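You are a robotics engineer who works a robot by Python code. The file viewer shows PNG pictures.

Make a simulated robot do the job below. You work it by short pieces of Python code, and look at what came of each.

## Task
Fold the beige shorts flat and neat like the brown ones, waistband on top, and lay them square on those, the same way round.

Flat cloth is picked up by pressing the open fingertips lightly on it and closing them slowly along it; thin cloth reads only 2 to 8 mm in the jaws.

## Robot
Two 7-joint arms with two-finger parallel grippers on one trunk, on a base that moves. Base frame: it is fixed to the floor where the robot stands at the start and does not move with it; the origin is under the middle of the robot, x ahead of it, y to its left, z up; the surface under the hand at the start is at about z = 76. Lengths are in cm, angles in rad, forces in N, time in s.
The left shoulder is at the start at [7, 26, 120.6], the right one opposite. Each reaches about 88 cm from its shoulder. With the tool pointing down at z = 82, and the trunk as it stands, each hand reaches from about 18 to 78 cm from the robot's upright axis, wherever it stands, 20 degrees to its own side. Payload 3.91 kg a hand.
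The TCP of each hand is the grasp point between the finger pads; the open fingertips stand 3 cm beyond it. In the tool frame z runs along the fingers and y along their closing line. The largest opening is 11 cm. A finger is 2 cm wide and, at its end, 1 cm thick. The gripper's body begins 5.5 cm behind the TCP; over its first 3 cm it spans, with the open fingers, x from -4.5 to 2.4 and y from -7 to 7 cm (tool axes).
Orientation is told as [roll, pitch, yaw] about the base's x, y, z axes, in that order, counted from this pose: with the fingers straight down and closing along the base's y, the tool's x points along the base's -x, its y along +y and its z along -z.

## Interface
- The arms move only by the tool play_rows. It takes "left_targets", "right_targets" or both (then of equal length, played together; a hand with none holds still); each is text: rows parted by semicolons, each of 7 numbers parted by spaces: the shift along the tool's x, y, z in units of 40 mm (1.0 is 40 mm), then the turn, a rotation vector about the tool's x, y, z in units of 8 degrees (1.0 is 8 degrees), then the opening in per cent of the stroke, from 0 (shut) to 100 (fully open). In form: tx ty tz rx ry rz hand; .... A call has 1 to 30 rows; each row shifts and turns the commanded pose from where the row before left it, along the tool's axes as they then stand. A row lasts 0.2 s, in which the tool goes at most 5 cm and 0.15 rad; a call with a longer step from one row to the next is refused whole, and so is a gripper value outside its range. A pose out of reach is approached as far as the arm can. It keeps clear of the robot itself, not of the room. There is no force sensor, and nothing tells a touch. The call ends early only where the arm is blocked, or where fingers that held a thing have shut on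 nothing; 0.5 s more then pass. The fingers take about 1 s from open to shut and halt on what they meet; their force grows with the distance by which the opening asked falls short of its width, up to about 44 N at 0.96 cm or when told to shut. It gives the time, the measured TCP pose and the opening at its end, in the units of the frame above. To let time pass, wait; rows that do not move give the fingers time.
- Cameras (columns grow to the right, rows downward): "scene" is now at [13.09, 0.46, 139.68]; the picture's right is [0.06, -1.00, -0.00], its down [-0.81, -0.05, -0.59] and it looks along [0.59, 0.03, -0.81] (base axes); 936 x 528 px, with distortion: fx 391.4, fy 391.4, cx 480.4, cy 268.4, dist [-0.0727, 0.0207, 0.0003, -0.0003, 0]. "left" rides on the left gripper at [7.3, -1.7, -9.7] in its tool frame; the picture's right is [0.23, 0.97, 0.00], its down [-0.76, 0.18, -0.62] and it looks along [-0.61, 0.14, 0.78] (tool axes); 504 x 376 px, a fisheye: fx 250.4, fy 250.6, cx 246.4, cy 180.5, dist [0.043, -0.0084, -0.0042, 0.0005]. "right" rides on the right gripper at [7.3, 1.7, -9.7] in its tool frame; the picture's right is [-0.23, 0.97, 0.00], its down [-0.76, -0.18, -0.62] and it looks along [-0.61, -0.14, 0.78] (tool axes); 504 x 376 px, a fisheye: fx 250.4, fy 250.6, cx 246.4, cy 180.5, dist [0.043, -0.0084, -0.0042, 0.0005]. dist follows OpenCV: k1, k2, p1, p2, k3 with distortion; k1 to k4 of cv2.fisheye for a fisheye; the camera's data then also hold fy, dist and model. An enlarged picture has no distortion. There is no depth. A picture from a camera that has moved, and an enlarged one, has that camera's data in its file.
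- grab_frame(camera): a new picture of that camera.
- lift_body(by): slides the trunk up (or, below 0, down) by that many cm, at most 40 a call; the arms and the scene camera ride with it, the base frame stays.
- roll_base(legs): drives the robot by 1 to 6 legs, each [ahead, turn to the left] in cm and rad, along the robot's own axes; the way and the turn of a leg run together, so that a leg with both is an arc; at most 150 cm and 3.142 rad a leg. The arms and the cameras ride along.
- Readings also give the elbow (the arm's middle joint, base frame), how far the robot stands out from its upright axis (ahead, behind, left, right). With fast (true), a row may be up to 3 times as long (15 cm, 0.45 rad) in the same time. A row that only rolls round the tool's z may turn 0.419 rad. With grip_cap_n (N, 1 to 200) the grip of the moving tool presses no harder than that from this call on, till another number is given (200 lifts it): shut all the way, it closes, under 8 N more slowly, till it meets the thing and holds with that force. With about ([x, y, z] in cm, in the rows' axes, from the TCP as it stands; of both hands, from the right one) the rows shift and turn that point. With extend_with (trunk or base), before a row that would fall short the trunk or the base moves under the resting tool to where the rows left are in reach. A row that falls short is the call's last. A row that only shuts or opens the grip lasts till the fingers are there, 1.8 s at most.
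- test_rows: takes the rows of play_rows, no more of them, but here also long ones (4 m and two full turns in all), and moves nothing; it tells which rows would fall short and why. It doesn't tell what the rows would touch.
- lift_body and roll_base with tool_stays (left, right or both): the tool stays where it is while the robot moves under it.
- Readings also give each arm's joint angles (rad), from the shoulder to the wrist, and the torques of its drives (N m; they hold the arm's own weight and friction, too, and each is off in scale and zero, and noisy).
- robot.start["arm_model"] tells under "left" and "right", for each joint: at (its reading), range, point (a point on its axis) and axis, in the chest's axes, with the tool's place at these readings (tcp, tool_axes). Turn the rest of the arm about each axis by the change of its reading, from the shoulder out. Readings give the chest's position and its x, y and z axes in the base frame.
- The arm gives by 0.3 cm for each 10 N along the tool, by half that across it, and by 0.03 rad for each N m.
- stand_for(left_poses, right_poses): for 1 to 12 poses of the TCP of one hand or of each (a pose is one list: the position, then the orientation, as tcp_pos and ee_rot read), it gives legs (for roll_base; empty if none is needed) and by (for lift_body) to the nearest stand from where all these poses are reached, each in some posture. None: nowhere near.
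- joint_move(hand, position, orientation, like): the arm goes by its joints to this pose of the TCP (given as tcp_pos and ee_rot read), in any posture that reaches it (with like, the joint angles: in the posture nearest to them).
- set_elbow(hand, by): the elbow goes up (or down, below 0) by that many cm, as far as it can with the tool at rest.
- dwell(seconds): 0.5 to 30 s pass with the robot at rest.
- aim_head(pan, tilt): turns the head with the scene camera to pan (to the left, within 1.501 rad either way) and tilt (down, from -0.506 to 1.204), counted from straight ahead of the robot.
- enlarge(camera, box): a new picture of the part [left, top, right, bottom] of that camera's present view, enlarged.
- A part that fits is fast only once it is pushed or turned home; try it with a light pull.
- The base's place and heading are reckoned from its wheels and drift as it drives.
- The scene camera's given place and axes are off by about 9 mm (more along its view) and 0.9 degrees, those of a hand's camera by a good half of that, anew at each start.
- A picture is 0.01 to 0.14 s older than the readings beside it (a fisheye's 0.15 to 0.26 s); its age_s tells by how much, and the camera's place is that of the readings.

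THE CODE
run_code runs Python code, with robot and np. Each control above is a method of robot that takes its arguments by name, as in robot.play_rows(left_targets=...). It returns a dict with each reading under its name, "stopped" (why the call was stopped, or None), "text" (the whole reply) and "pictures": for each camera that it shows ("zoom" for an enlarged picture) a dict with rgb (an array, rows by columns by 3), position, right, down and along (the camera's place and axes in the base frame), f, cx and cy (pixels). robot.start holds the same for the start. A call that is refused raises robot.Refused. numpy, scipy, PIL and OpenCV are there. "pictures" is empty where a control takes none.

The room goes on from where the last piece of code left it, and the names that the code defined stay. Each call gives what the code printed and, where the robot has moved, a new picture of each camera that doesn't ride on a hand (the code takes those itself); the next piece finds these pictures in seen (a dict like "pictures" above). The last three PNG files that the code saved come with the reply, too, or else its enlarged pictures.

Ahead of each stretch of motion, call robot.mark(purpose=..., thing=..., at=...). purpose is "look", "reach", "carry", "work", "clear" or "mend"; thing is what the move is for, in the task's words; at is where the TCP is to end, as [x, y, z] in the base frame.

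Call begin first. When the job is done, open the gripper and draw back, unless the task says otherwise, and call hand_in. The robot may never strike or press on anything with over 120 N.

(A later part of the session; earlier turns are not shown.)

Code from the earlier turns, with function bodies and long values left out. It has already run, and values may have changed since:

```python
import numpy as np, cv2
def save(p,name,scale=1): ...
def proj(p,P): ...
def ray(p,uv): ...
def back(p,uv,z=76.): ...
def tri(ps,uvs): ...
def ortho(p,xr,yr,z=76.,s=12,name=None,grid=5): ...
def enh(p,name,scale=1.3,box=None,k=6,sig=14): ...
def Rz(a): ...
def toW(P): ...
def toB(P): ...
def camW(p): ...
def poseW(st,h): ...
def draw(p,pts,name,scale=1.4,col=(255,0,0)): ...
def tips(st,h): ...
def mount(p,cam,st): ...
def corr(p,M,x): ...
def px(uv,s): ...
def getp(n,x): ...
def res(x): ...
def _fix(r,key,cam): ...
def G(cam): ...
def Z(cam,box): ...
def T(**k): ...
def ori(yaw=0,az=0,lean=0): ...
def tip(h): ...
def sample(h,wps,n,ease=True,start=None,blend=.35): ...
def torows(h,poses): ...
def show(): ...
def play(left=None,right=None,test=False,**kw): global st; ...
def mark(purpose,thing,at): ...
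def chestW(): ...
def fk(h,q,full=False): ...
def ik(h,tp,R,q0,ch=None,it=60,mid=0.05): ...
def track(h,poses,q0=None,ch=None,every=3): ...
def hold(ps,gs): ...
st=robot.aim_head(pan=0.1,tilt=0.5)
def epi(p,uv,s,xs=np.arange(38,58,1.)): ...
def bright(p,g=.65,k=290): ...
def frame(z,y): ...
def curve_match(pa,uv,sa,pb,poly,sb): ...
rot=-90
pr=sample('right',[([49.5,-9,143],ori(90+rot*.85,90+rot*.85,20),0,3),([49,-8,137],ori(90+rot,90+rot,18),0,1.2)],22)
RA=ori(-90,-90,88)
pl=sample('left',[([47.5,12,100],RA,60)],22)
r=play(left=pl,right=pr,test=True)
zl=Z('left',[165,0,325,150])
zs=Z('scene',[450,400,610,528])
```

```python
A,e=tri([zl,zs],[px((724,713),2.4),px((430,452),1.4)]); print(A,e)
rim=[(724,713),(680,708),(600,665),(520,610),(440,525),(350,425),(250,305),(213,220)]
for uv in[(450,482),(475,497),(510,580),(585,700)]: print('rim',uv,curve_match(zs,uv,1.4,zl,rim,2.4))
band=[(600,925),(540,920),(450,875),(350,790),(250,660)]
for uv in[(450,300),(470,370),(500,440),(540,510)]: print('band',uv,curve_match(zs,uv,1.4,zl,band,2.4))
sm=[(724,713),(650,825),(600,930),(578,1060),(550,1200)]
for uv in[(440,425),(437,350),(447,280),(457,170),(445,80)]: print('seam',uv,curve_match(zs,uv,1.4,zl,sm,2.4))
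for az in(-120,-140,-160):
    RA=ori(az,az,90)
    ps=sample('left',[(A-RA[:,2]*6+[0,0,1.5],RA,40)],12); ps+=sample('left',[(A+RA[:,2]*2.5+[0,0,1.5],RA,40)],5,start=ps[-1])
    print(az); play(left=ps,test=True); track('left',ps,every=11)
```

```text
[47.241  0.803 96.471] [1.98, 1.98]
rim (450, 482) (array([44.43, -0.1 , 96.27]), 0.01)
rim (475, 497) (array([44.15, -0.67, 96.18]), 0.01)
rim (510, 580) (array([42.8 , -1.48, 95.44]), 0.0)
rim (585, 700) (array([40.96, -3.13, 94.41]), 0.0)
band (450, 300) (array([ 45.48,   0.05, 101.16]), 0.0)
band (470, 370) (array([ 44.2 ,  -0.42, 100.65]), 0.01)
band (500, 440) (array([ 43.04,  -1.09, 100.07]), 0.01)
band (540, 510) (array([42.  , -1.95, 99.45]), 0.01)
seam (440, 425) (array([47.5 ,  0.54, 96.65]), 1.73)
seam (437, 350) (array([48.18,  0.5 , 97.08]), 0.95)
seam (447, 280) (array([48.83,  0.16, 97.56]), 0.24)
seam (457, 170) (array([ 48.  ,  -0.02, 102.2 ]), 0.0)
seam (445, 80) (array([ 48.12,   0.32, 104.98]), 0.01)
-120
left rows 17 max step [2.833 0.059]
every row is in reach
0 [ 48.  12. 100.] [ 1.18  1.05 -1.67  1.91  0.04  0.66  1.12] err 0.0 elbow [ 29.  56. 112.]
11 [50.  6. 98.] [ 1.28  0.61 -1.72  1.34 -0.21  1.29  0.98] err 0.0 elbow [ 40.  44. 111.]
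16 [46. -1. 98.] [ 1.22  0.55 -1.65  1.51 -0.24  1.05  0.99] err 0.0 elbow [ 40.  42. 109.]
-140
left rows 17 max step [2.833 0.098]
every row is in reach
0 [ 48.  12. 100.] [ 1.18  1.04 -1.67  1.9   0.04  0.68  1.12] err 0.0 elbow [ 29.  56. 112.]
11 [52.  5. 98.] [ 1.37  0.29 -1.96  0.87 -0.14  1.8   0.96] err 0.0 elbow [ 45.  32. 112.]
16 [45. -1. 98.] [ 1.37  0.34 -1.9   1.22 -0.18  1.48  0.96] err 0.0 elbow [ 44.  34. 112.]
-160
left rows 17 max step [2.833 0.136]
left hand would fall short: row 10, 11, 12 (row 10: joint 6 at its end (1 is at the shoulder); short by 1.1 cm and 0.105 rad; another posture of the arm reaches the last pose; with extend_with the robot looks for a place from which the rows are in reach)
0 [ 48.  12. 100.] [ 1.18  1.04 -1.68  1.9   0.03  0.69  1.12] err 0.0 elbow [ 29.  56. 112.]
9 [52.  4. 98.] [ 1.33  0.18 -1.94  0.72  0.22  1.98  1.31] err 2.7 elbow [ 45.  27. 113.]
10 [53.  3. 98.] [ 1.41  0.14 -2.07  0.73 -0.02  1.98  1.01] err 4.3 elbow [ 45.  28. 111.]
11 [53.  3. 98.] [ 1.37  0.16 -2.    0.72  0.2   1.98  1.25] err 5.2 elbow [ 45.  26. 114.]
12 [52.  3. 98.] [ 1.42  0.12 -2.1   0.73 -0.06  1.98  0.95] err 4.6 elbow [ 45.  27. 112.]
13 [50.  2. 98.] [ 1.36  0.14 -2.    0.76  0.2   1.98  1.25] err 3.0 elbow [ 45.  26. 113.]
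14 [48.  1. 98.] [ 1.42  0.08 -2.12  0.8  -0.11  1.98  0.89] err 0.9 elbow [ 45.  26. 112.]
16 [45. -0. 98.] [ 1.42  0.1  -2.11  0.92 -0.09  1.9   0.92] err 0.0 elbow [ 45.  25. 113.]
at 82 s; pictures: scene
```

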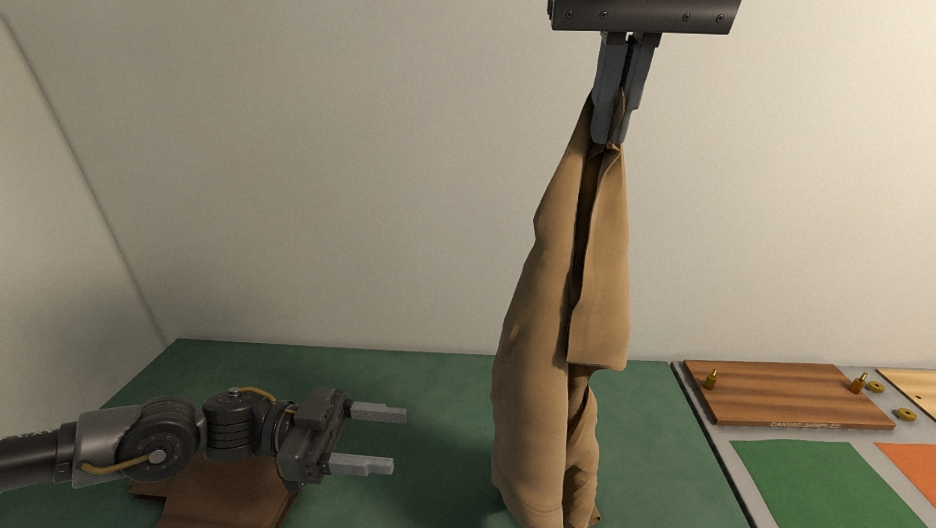

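```python
zlA=zl
A=np.array([49.3,-0.3,98.])
RA=ori(-146,-146,76)
pre=A+[-.4,0,1.4]-RA[:,2]*5
ps=sample('left',[(pre,RA,45)],12); ps2=ps+sample('left',[(pre+RA[:,2]*7.5,RA,40)],5,start=ps[-1])
r=play(left=ps2,test=True); track('left',ps2,every=11)
if 'every row' in r['text']:
    mark('reach','beige shorts, waist corner',A)
    play(left=ps)
    zl=Z('left',[150,10,350,210]); d=ray(zlA,px((724,713),2.4))[0]
    draw(bright(zl,.8,285),[zlA['position']+d*t for t in np.arange(22,32.)],'a.png',2.4); save(bright(G('left'),.8,285),'b.png',2)
```

```text
left rows 17 max step [2.5   0.111]
every row is in reach
0 [ 48.  12. 100.] [ 1.19  1.04 -1.68  1.91  0.03  0.67  1.12] err 0.0 elbow [ 29.  56. 112.]
11 [ 53.   2. 101.] [ 1.58  0.16 -2.17  0.84 -0.24  1.78  0.82] err 0.0 elbow [ 46.  28. 119.]
16 [47. -2. 99.] [ 1.57  0.22 -2.08  1.16 -0.29  1.5   0.82] err 0.0 elbow [ 46.  30. 119.]
left tip [ 52.83   2.36 100.64] z [-0.81 -0.54 -0.25] y [ 0.55 -0.83  0.  ] w 5.08 q [1.578, 0.168, -2.166, 0.852, -0.197, 1.778, 0.853] tq [25.54, -1.11, 5.5, -4.49, 0.75, 0.85, -0.02]
right tip [ 48.92  -8.16 137.1 ] z [ 0.31 -0.   -0.95] y [-0.01  1.   -0.01] w 0.27 q [2.8, -0.037, -2.149, 1.288, -1.309, 1.037, 2.71] tq [9.5, 8.62, 1.4, -7.04, 0.41, -0.49, 0.07]
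t 84.5 chest [  0.   -0.1 120.6] stopped None
at 85 s; pictures: scene, a.png, b.png
```

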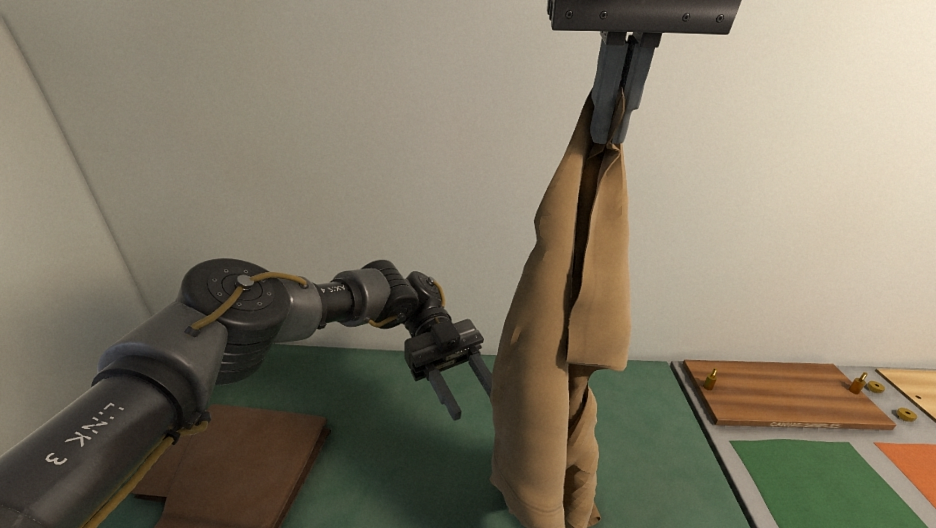

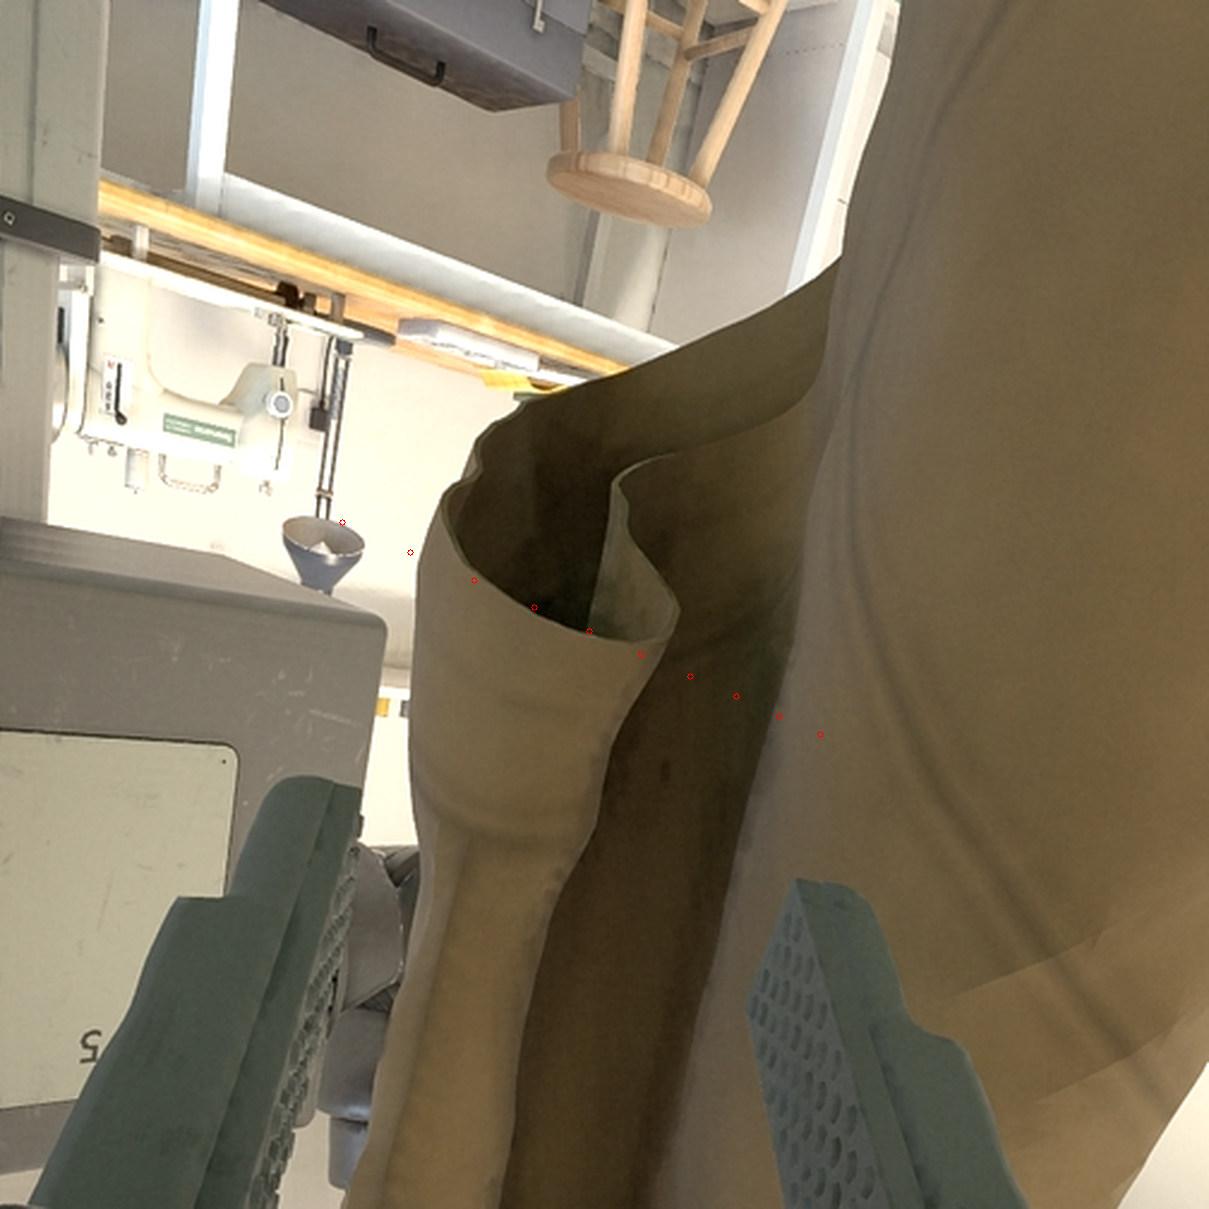

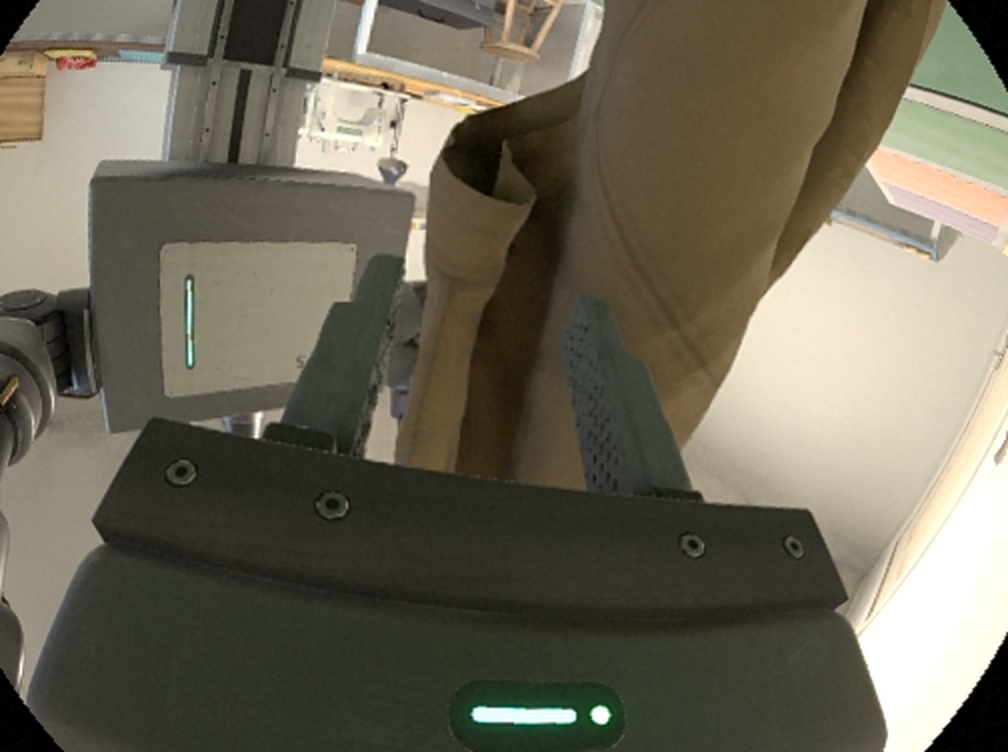

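```python
p0,Rc=tip('left')
def tl(P): return (Rc.T@(P-p0)).round(2)
Sb,e=tri([zlA,zl],[px((583,930),2.4),px((472,835),2.4)]); print('seam at band',Sb,e,tl(Sb))
rimB=[(470,475),(445,497),(452,540),(480,582),(540,615),(600,638),(655,642),(680,608)]
for uv in[(724,713),(680,708),(600,665),(520,610)]:
    P,e=curve_match(zlA,uv,2.4,zl,rimB,2.4); print(uv,P,e,tl(P))
for uv in[(660,640),(590,580),(520,520)]:
    P,e=curve_match(zlA,uv,2.4,zl,[(680,608),(660,570),(628,530),(615,485),(640,462)],2.4); print('inner',uv,P,e,tl(P))
g=p0+Rc@np.array([0.2,0,7.8])
draw(bright(zl,.8,285),[g+Rc@np.array([x,y,z]) for x in(-1,1) for y in(-2.3,2.3) for z in(0,-2)],'a.png',2)
```

```text
seam at band [ 47.645   0.291 101.392] [0.06, 0.06] [-2.09 -1.15  5.1 ]
(724, 713) [48.81  1.73 97.39] 0.0 [ 2.23 -1.7   4.39]
(680, 708) [48.33  0.36 97.73] 0.02 [ 1.61 -0.83  5.43]
(600, 665) [46.99  0.72 97.37] 0.0 [ 1.73 -1.87  6.4 ]
(520, 610) [45.7   0.38 96.98] 0.0 [ 1.79 -2.3   7.72]
inner (660, 640) [48.07 -2.64 97.33] 0.07 [1.53 1.53 7.34]
inner (590, 580) [46.77 -3.31 96.9 ] 0.0 [1.59 1.36 8.86]
inner (520, 520) [45.46 -3.41 96.31] 0.0 [ 1.87  0.72 10.12]
at 85 s; pictures: a.png
```

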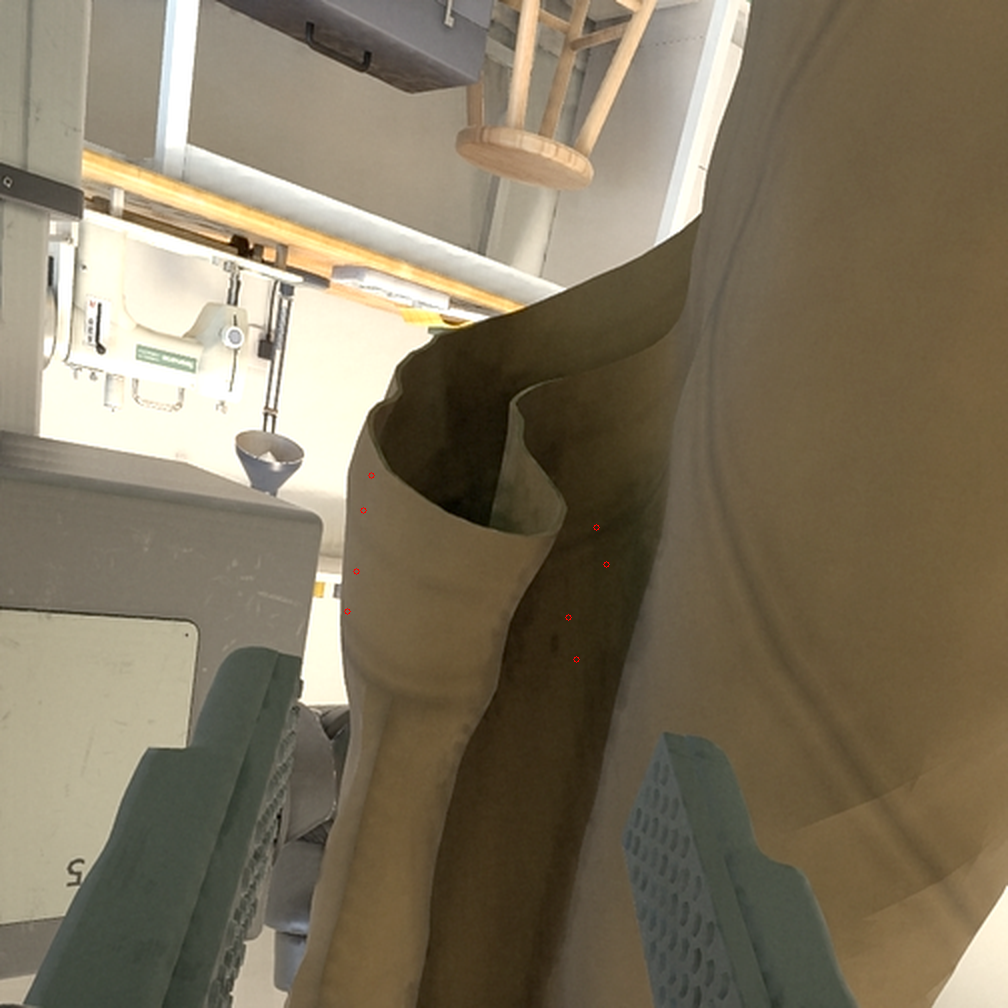

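```python
g=p0+Rc@np.array([0.15,-0.55,8.0]); gm=p0+Rc@np.array([0.1,-.55,4.])
ps=hold(sample('left',[(gm,Rc,47),(g,Rc,47)],7),[32,16,0,0])
mark('reach','beige shorts, waist corner',g-3*Rc[:,2])
play(left=ps)
zl=Z('left',[150,40,350,240]); save(bright(zl,.8,285),'a.png',2)
```

```text
left tip [46.13 -1.42 98.56] z [-0.81 -0.54 -0.25] y [ 0.55 -0.83 -0.  ] w 0.3 q [1.578, 0.234, -2.093, 1.204, -0.251, 1.475, 0.848] tq [24.67, -0.89, 6.99, -3.35, 0.93, 0.78, -0.09]
right tip [ 48.92  -8.11 137.1 ] z [ 0.31 -0.   -0.95] y [-0.01  1.   -0.01] w 0.27 q [2.8, -0.037, -2.149, 1.288, -1.309, 1.037, 2.71] tq [9.81, 8.23, 1.07, -7.07, 0.32, -0.46, 0.05]
t 94.0 chest [  0.   -0.  120.6] stopped None
at 94 s; pictures: scene, a.png
```

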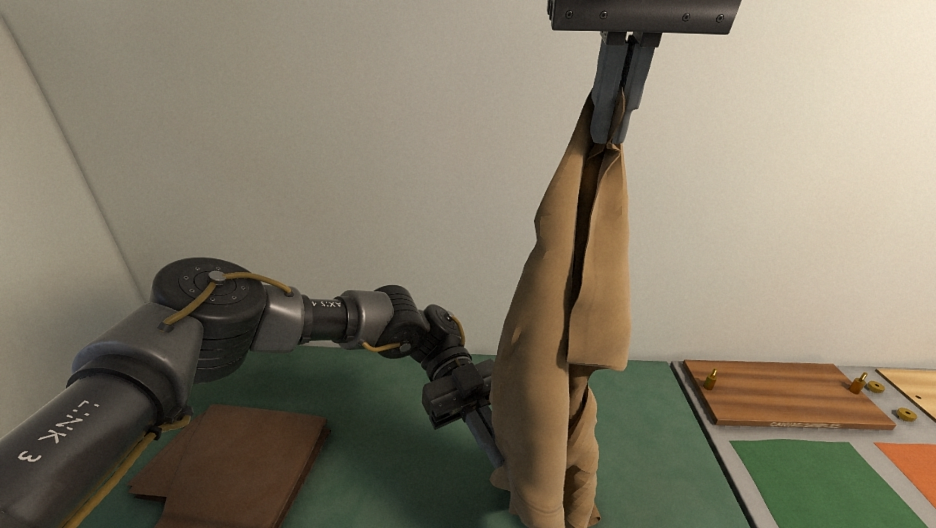

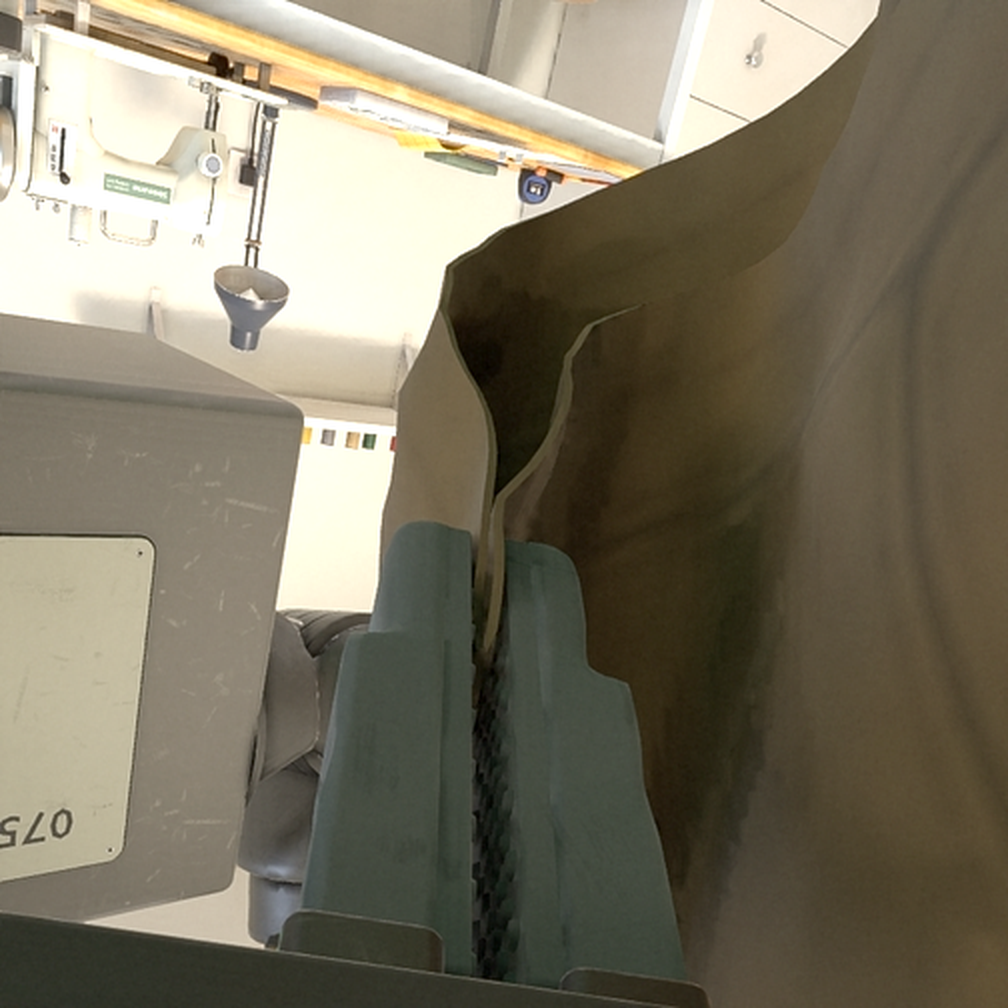

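```python
pl=sample('left',[([47,9,106],ori(-115,-115,62),0,1),([47,15,118],ori(-95,-95,35),0,1),([47,16,130],ori(-90,-90,8),0,1)],26)
pr=sample('right',[([48,-13,138],ori(30,30,15),0,1),([47,-17,139],ori(60,55,11),0,1),([47,-22,139],ori(90,60,6),0,1)],26)
print([round(np.linalg.norm(a[0]-b[0]),1) for a,b in zip(pl,pr)])
r=play(left=pl,right=pr,test=True); track('left',pl,every=8); track('right',pr,every=8)
```

```text
[np.float64(39.1), np.float64(38.9), np.float64(38.6), np.float64(38.3), np.float64(38.1), np.float64(38.1), np.float64(38.2), np.float64(38.3), np.float64(38.3), np.float64(38.2), np.float64(38.1), np.float64(38.0), np.float64(37.8), np.float64(37.8), np.float64(37.9), np.float64(37.9), np.float64(37.9), np.float64(38.0), np.float64(38.0), np.float64(38.0), np.float64(38.1), np.float64(38.3), np.float64(38.5), np.float64(38.8), np.float64(39.0), np.float64(39.1)]
left rows 26 max step [1.85  0.078]
right rows 26 max step [0.711 0.069]
right hand would fall short: row 20, 21, 22, 23, 25 (row 20: joint 3 at its end (1 is at the shoulder); short by 0.5 cm and 0.052 rad; the last pose is in reach with the trunk moved by 5.0 cm; with extend_with the robot looks for a place from which the rows are in reach)
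0 [46. -1. 99.] [ 1.58  0.25 -2.08  1.23 -0.27  1.45  0.85] err 0.0 elbow [ 46.  31. 120.]
8 [ 47.   8. 106.] [ 1.74  0.79 -1.82  1.8  -0.52  0.88  1.07] err 0.0 elbow [ 38.  49. 125.]
16 [ 47.  15. 118.] [ 2.19  0.82 -1.69  1.95 -1.05  0.72  1.43] err 0.0 elbow [ 32.  50. 137.]
24 [ 47.  16. 130.] [ 2.66  0.36 -2.09  1.57 -1.39  1.05  1.15] err 0.0 elbow [ 27.  36. 152.]
25 [ 47.  16. 130.] [ 2.68  0.33 -2.13  1.56 -1.38  1.08  1.13] err 0.0 elbow [ 26.  35. 153.]
0 [ 49.  -8. 137.] [ 2.79 -0.03 -2.14  1.29 -1.33  1.03  2.68] err 0.0 elbow [ 21. -23. 155.]
8 [ 48. -13. 138.] [ 2.8   0.12 -2.18  1.33 -1.27  1.12  2.16] err 0.0 elbow [ 20. -29. 156.]
16 [ 47. -17. 139.] [ 2.87  0.08 -2.49  1.29 -1.12  1.4   1.51] err 0.0 elbow [ 18. -28. 156.]
20 [ 47. -20. 139.] [ 2.85  0.06 -2.54  1.25 -1.34  1.42  0.98] err 2.8 elbow [ 20. -26. 156.]
21 [ 47. -20. 139.] [ 2.8   0.03 -2.54  1.16 -1.44  1.44  0.65] err 1.2 elbow [ 19. -28. 156.]
22 [ 47. -21. 139.] [ 2.84  0.07 -2.54  1.24 -1.44  1.39  0.74] err 9.6 elbow [ 22. -26. 155.]
23 [ 47. -22. 139.] [ 2.78  0.03 -2.54  1.12 -1.44  1.4   0.39] err 1.6 elbow [ 19. -28. 156.]
24 [ 47. -22. 139.] [ 2.84  0.08 -2.54  1.25 -1.44  1.37  0.64] err 10.0 elbow [ 22. -26. 155.]
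25 [ 47. -22. 139.] [ 2.78  0.03 -2.54  1.13 -1.44  1.39  0.34] err 1.8 elbow [ 19. -28. 156.]
at 94 s; pictures: scene
```

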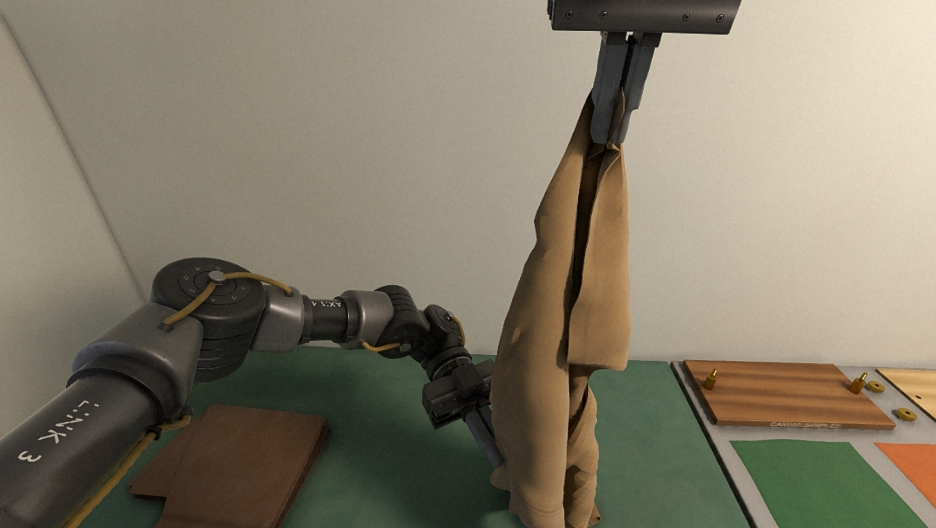

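```python
pl=sample('left',[([46,9,106],ori(-115,-115,62),0,1),([45,15,118],ori(-95,-95,35),0,1),([44,17,130],ori(-90,-90,10),0,1)],26)
pr=sample('right',[([48,-13,138],ori(30,30,17),0,1),([46,-17,139],ori(60,60,16),0,1),([44,-21,139],ori(90,90,15),0,1)],26)
print(max(round(np.linalg.norm(a[0]-b[0]),1) for a,b in zip(pl,pr)))
r=play(left=pl,right=pr,test=True)
if 'every row' in r['text']:
    mark('work','beige shorts',[44,17,133])
    play(left=pl,right=pr)
    save(bright(G('left'),.8,285),'a.png',1.6); save(bright(G('right'),.8,285),'b.png',1.6)
```

```text
39.1
left rows 26 max step [1.863 0.078]
right rows 26 max step [0.717 0.068]
every row is in reach
left tip [ 43.87  17.15 129.91] z [ 0.   -0.18 -0.98] y [1. 0. 0.] w 0.3 q [2.77, 0.429, -2.157, 1.73, -1.211, 1.098, 1.306] tq [14.26, -3.57, 3.89, -8.59, 0.06, 0.15, -0.19]
right tip [ 43.87 -20.87 139.05] z [ 0.    0.27 -0.96] y [-1.    0.01  0.  ] w 0.27 q [2.901, 0.176, -2.557, 1.349, -1.159, 1.525, 0.902] tq [8.99, 1.31, 1.66, -6.94, 0.42, 0.12, -0.07]
t 100.4 chest [ -0.   -0.1 120.6] stopped None
at 101 s; pictures: scene, a.png, b.png
```

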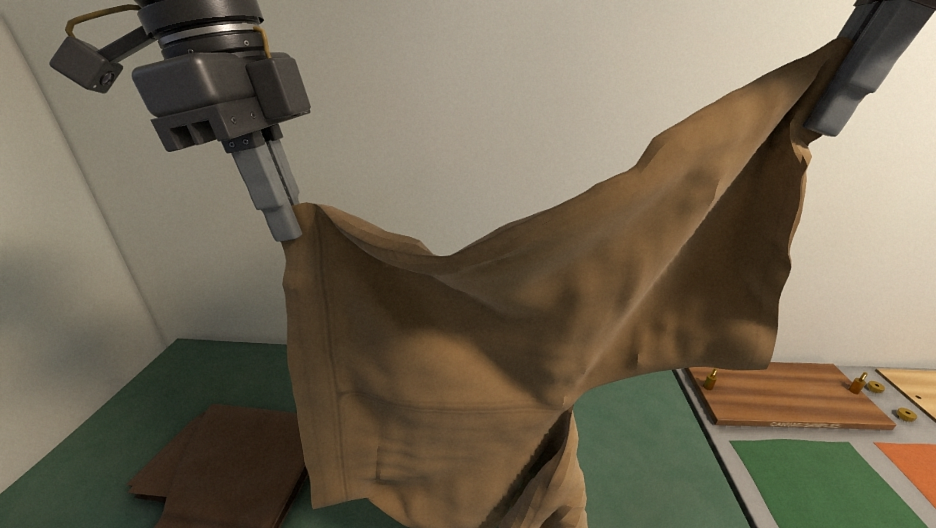

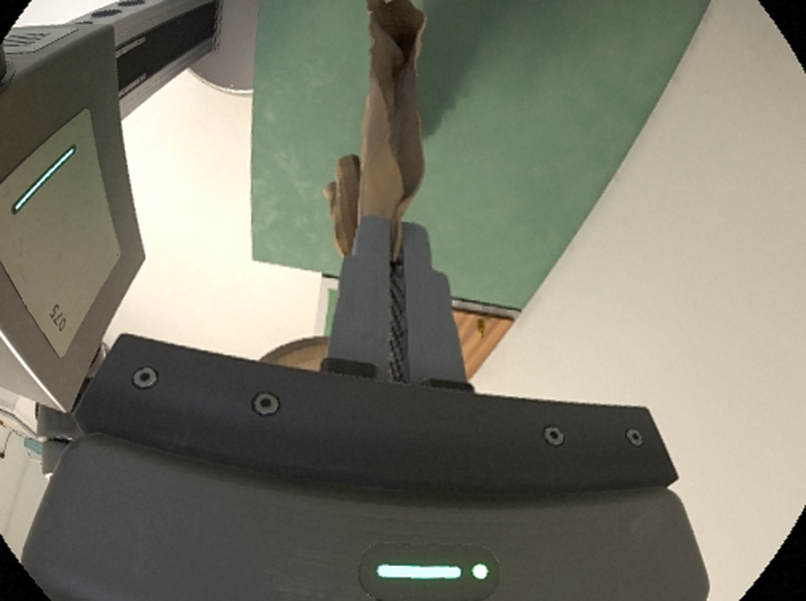

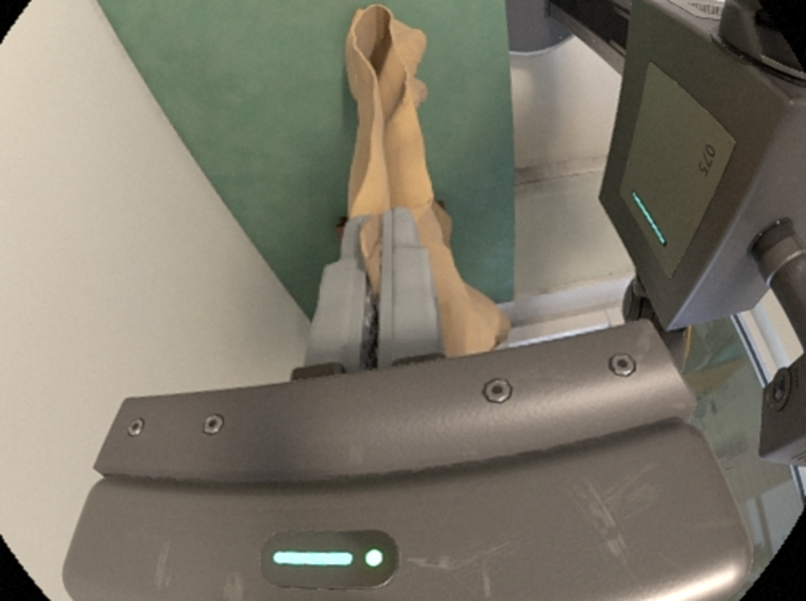

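```python
sA=G('scene')
def onx(p,uv,x):
    d=ray(p,uv); o=p['position']; return o+d*((x-o[0])/d[:,0])[:,None]
top=onx(sA,[(300,205),(320,207),(380,228),(445,257),(520,218),(600,185),(655,140),(750,83),(840,40)],43.5); print(top.round(1), np.linalg.norm(np.diff(top,axis=0),axis=1).sum())
print(onx(sA,[(313,507),(342,395),(572,405),(770,365),(805,160),(283,245)],44).round(1))
mark('look','beige shorts',poseW(st,'left')[0])
st=robot.aim_head(pan=0.04,tilt=0.9)
save(bright(Z('scene',[250,100,700,420]),.8,285),'a.png',1.5)
```

```text
[[ 43.5  15.8 132.6]
 [ 43.5  14.2 132.5]
 [ 43.5   9.6 130.9]
 [ 43.5   4.6 128.5]
 [ 43.5  -1.2 132. ]
 [ 43.5  -6.8 134.8]
 [ 43.5 -10.1 138. ]
 [ 43.5 -15.4 141.8]
 [ 43.5 -20.2 144.4]] 41.61977868247291
[[ 44.   24.5  88.9]
 [ 44.   16.2 111.5]
 [ 44.   -7.7 111.8]
 [ 44.  -25.7 118. ]
 [ 44.  -21.2 137. ]
 [ 44.   18.3 128.9]]
at 104 s; pictures: scene, a.png
```

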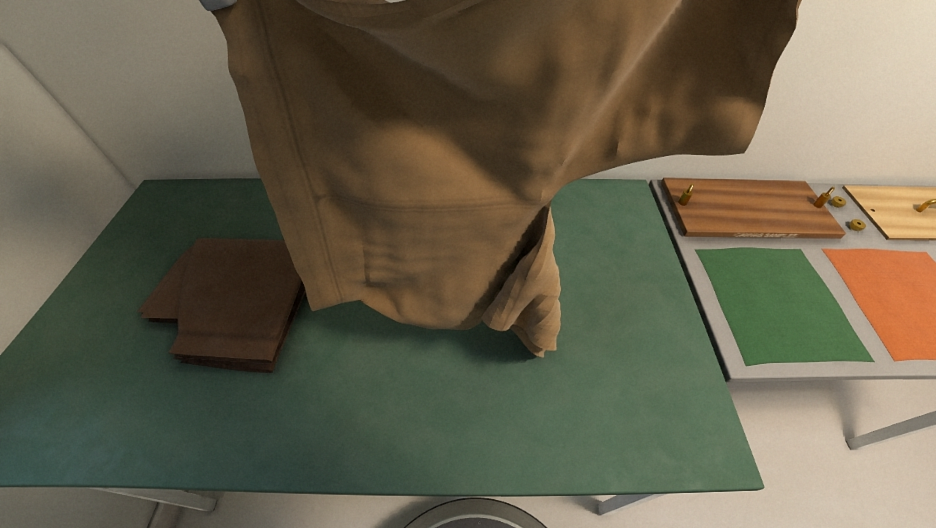

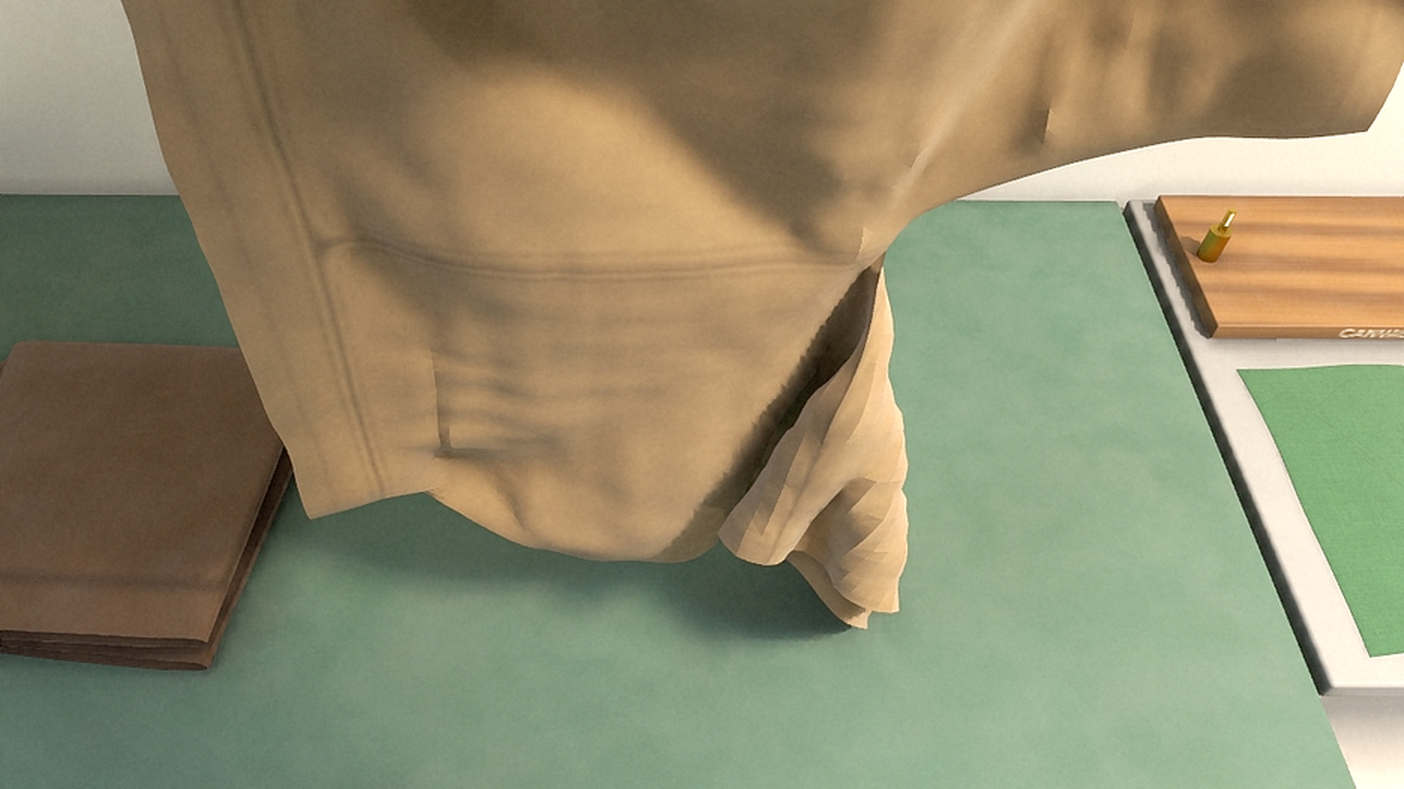

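```python
show()
zs=Z('scene',[440,190,620,380]); save(bright(zs,.8,285),'a.png',1.5)
zl=Z('left',[170,0,320,170]); save(bright(zl,.8,285),'b.png',2)
zr=Z('right',[180,0,340,150]); save(zr,'c.png',2)
```

```text
left tip [ 43.88  17.17 129.9 ] z [ 0.   -0.18 -0.98] y [1. 0. 0.] w 0.3 q [2.77, 0.429, -2.159, 1.73, -1.211, 1.098, 1.306] tq [13.27, -3.38, 3.53, -8.34, 0.22, 0.16, -0.14]
right tip [ 43.88 -20.84 139.05] z [ 0.    0.27 -0.96] y [-1.    0.01  0.  ] w 0.27 q [2.901, 0.176, -2.557, 1.349, -1.159, 1.525, 0.902] tq [9.01, 0.99, 1.56, -6.91, 0.43, 0.11, -0.08]
t 103.4 chest [  0.   -0.  120.6] stopped None
at 104 s; pictures: a.png, b.png, c.png
```

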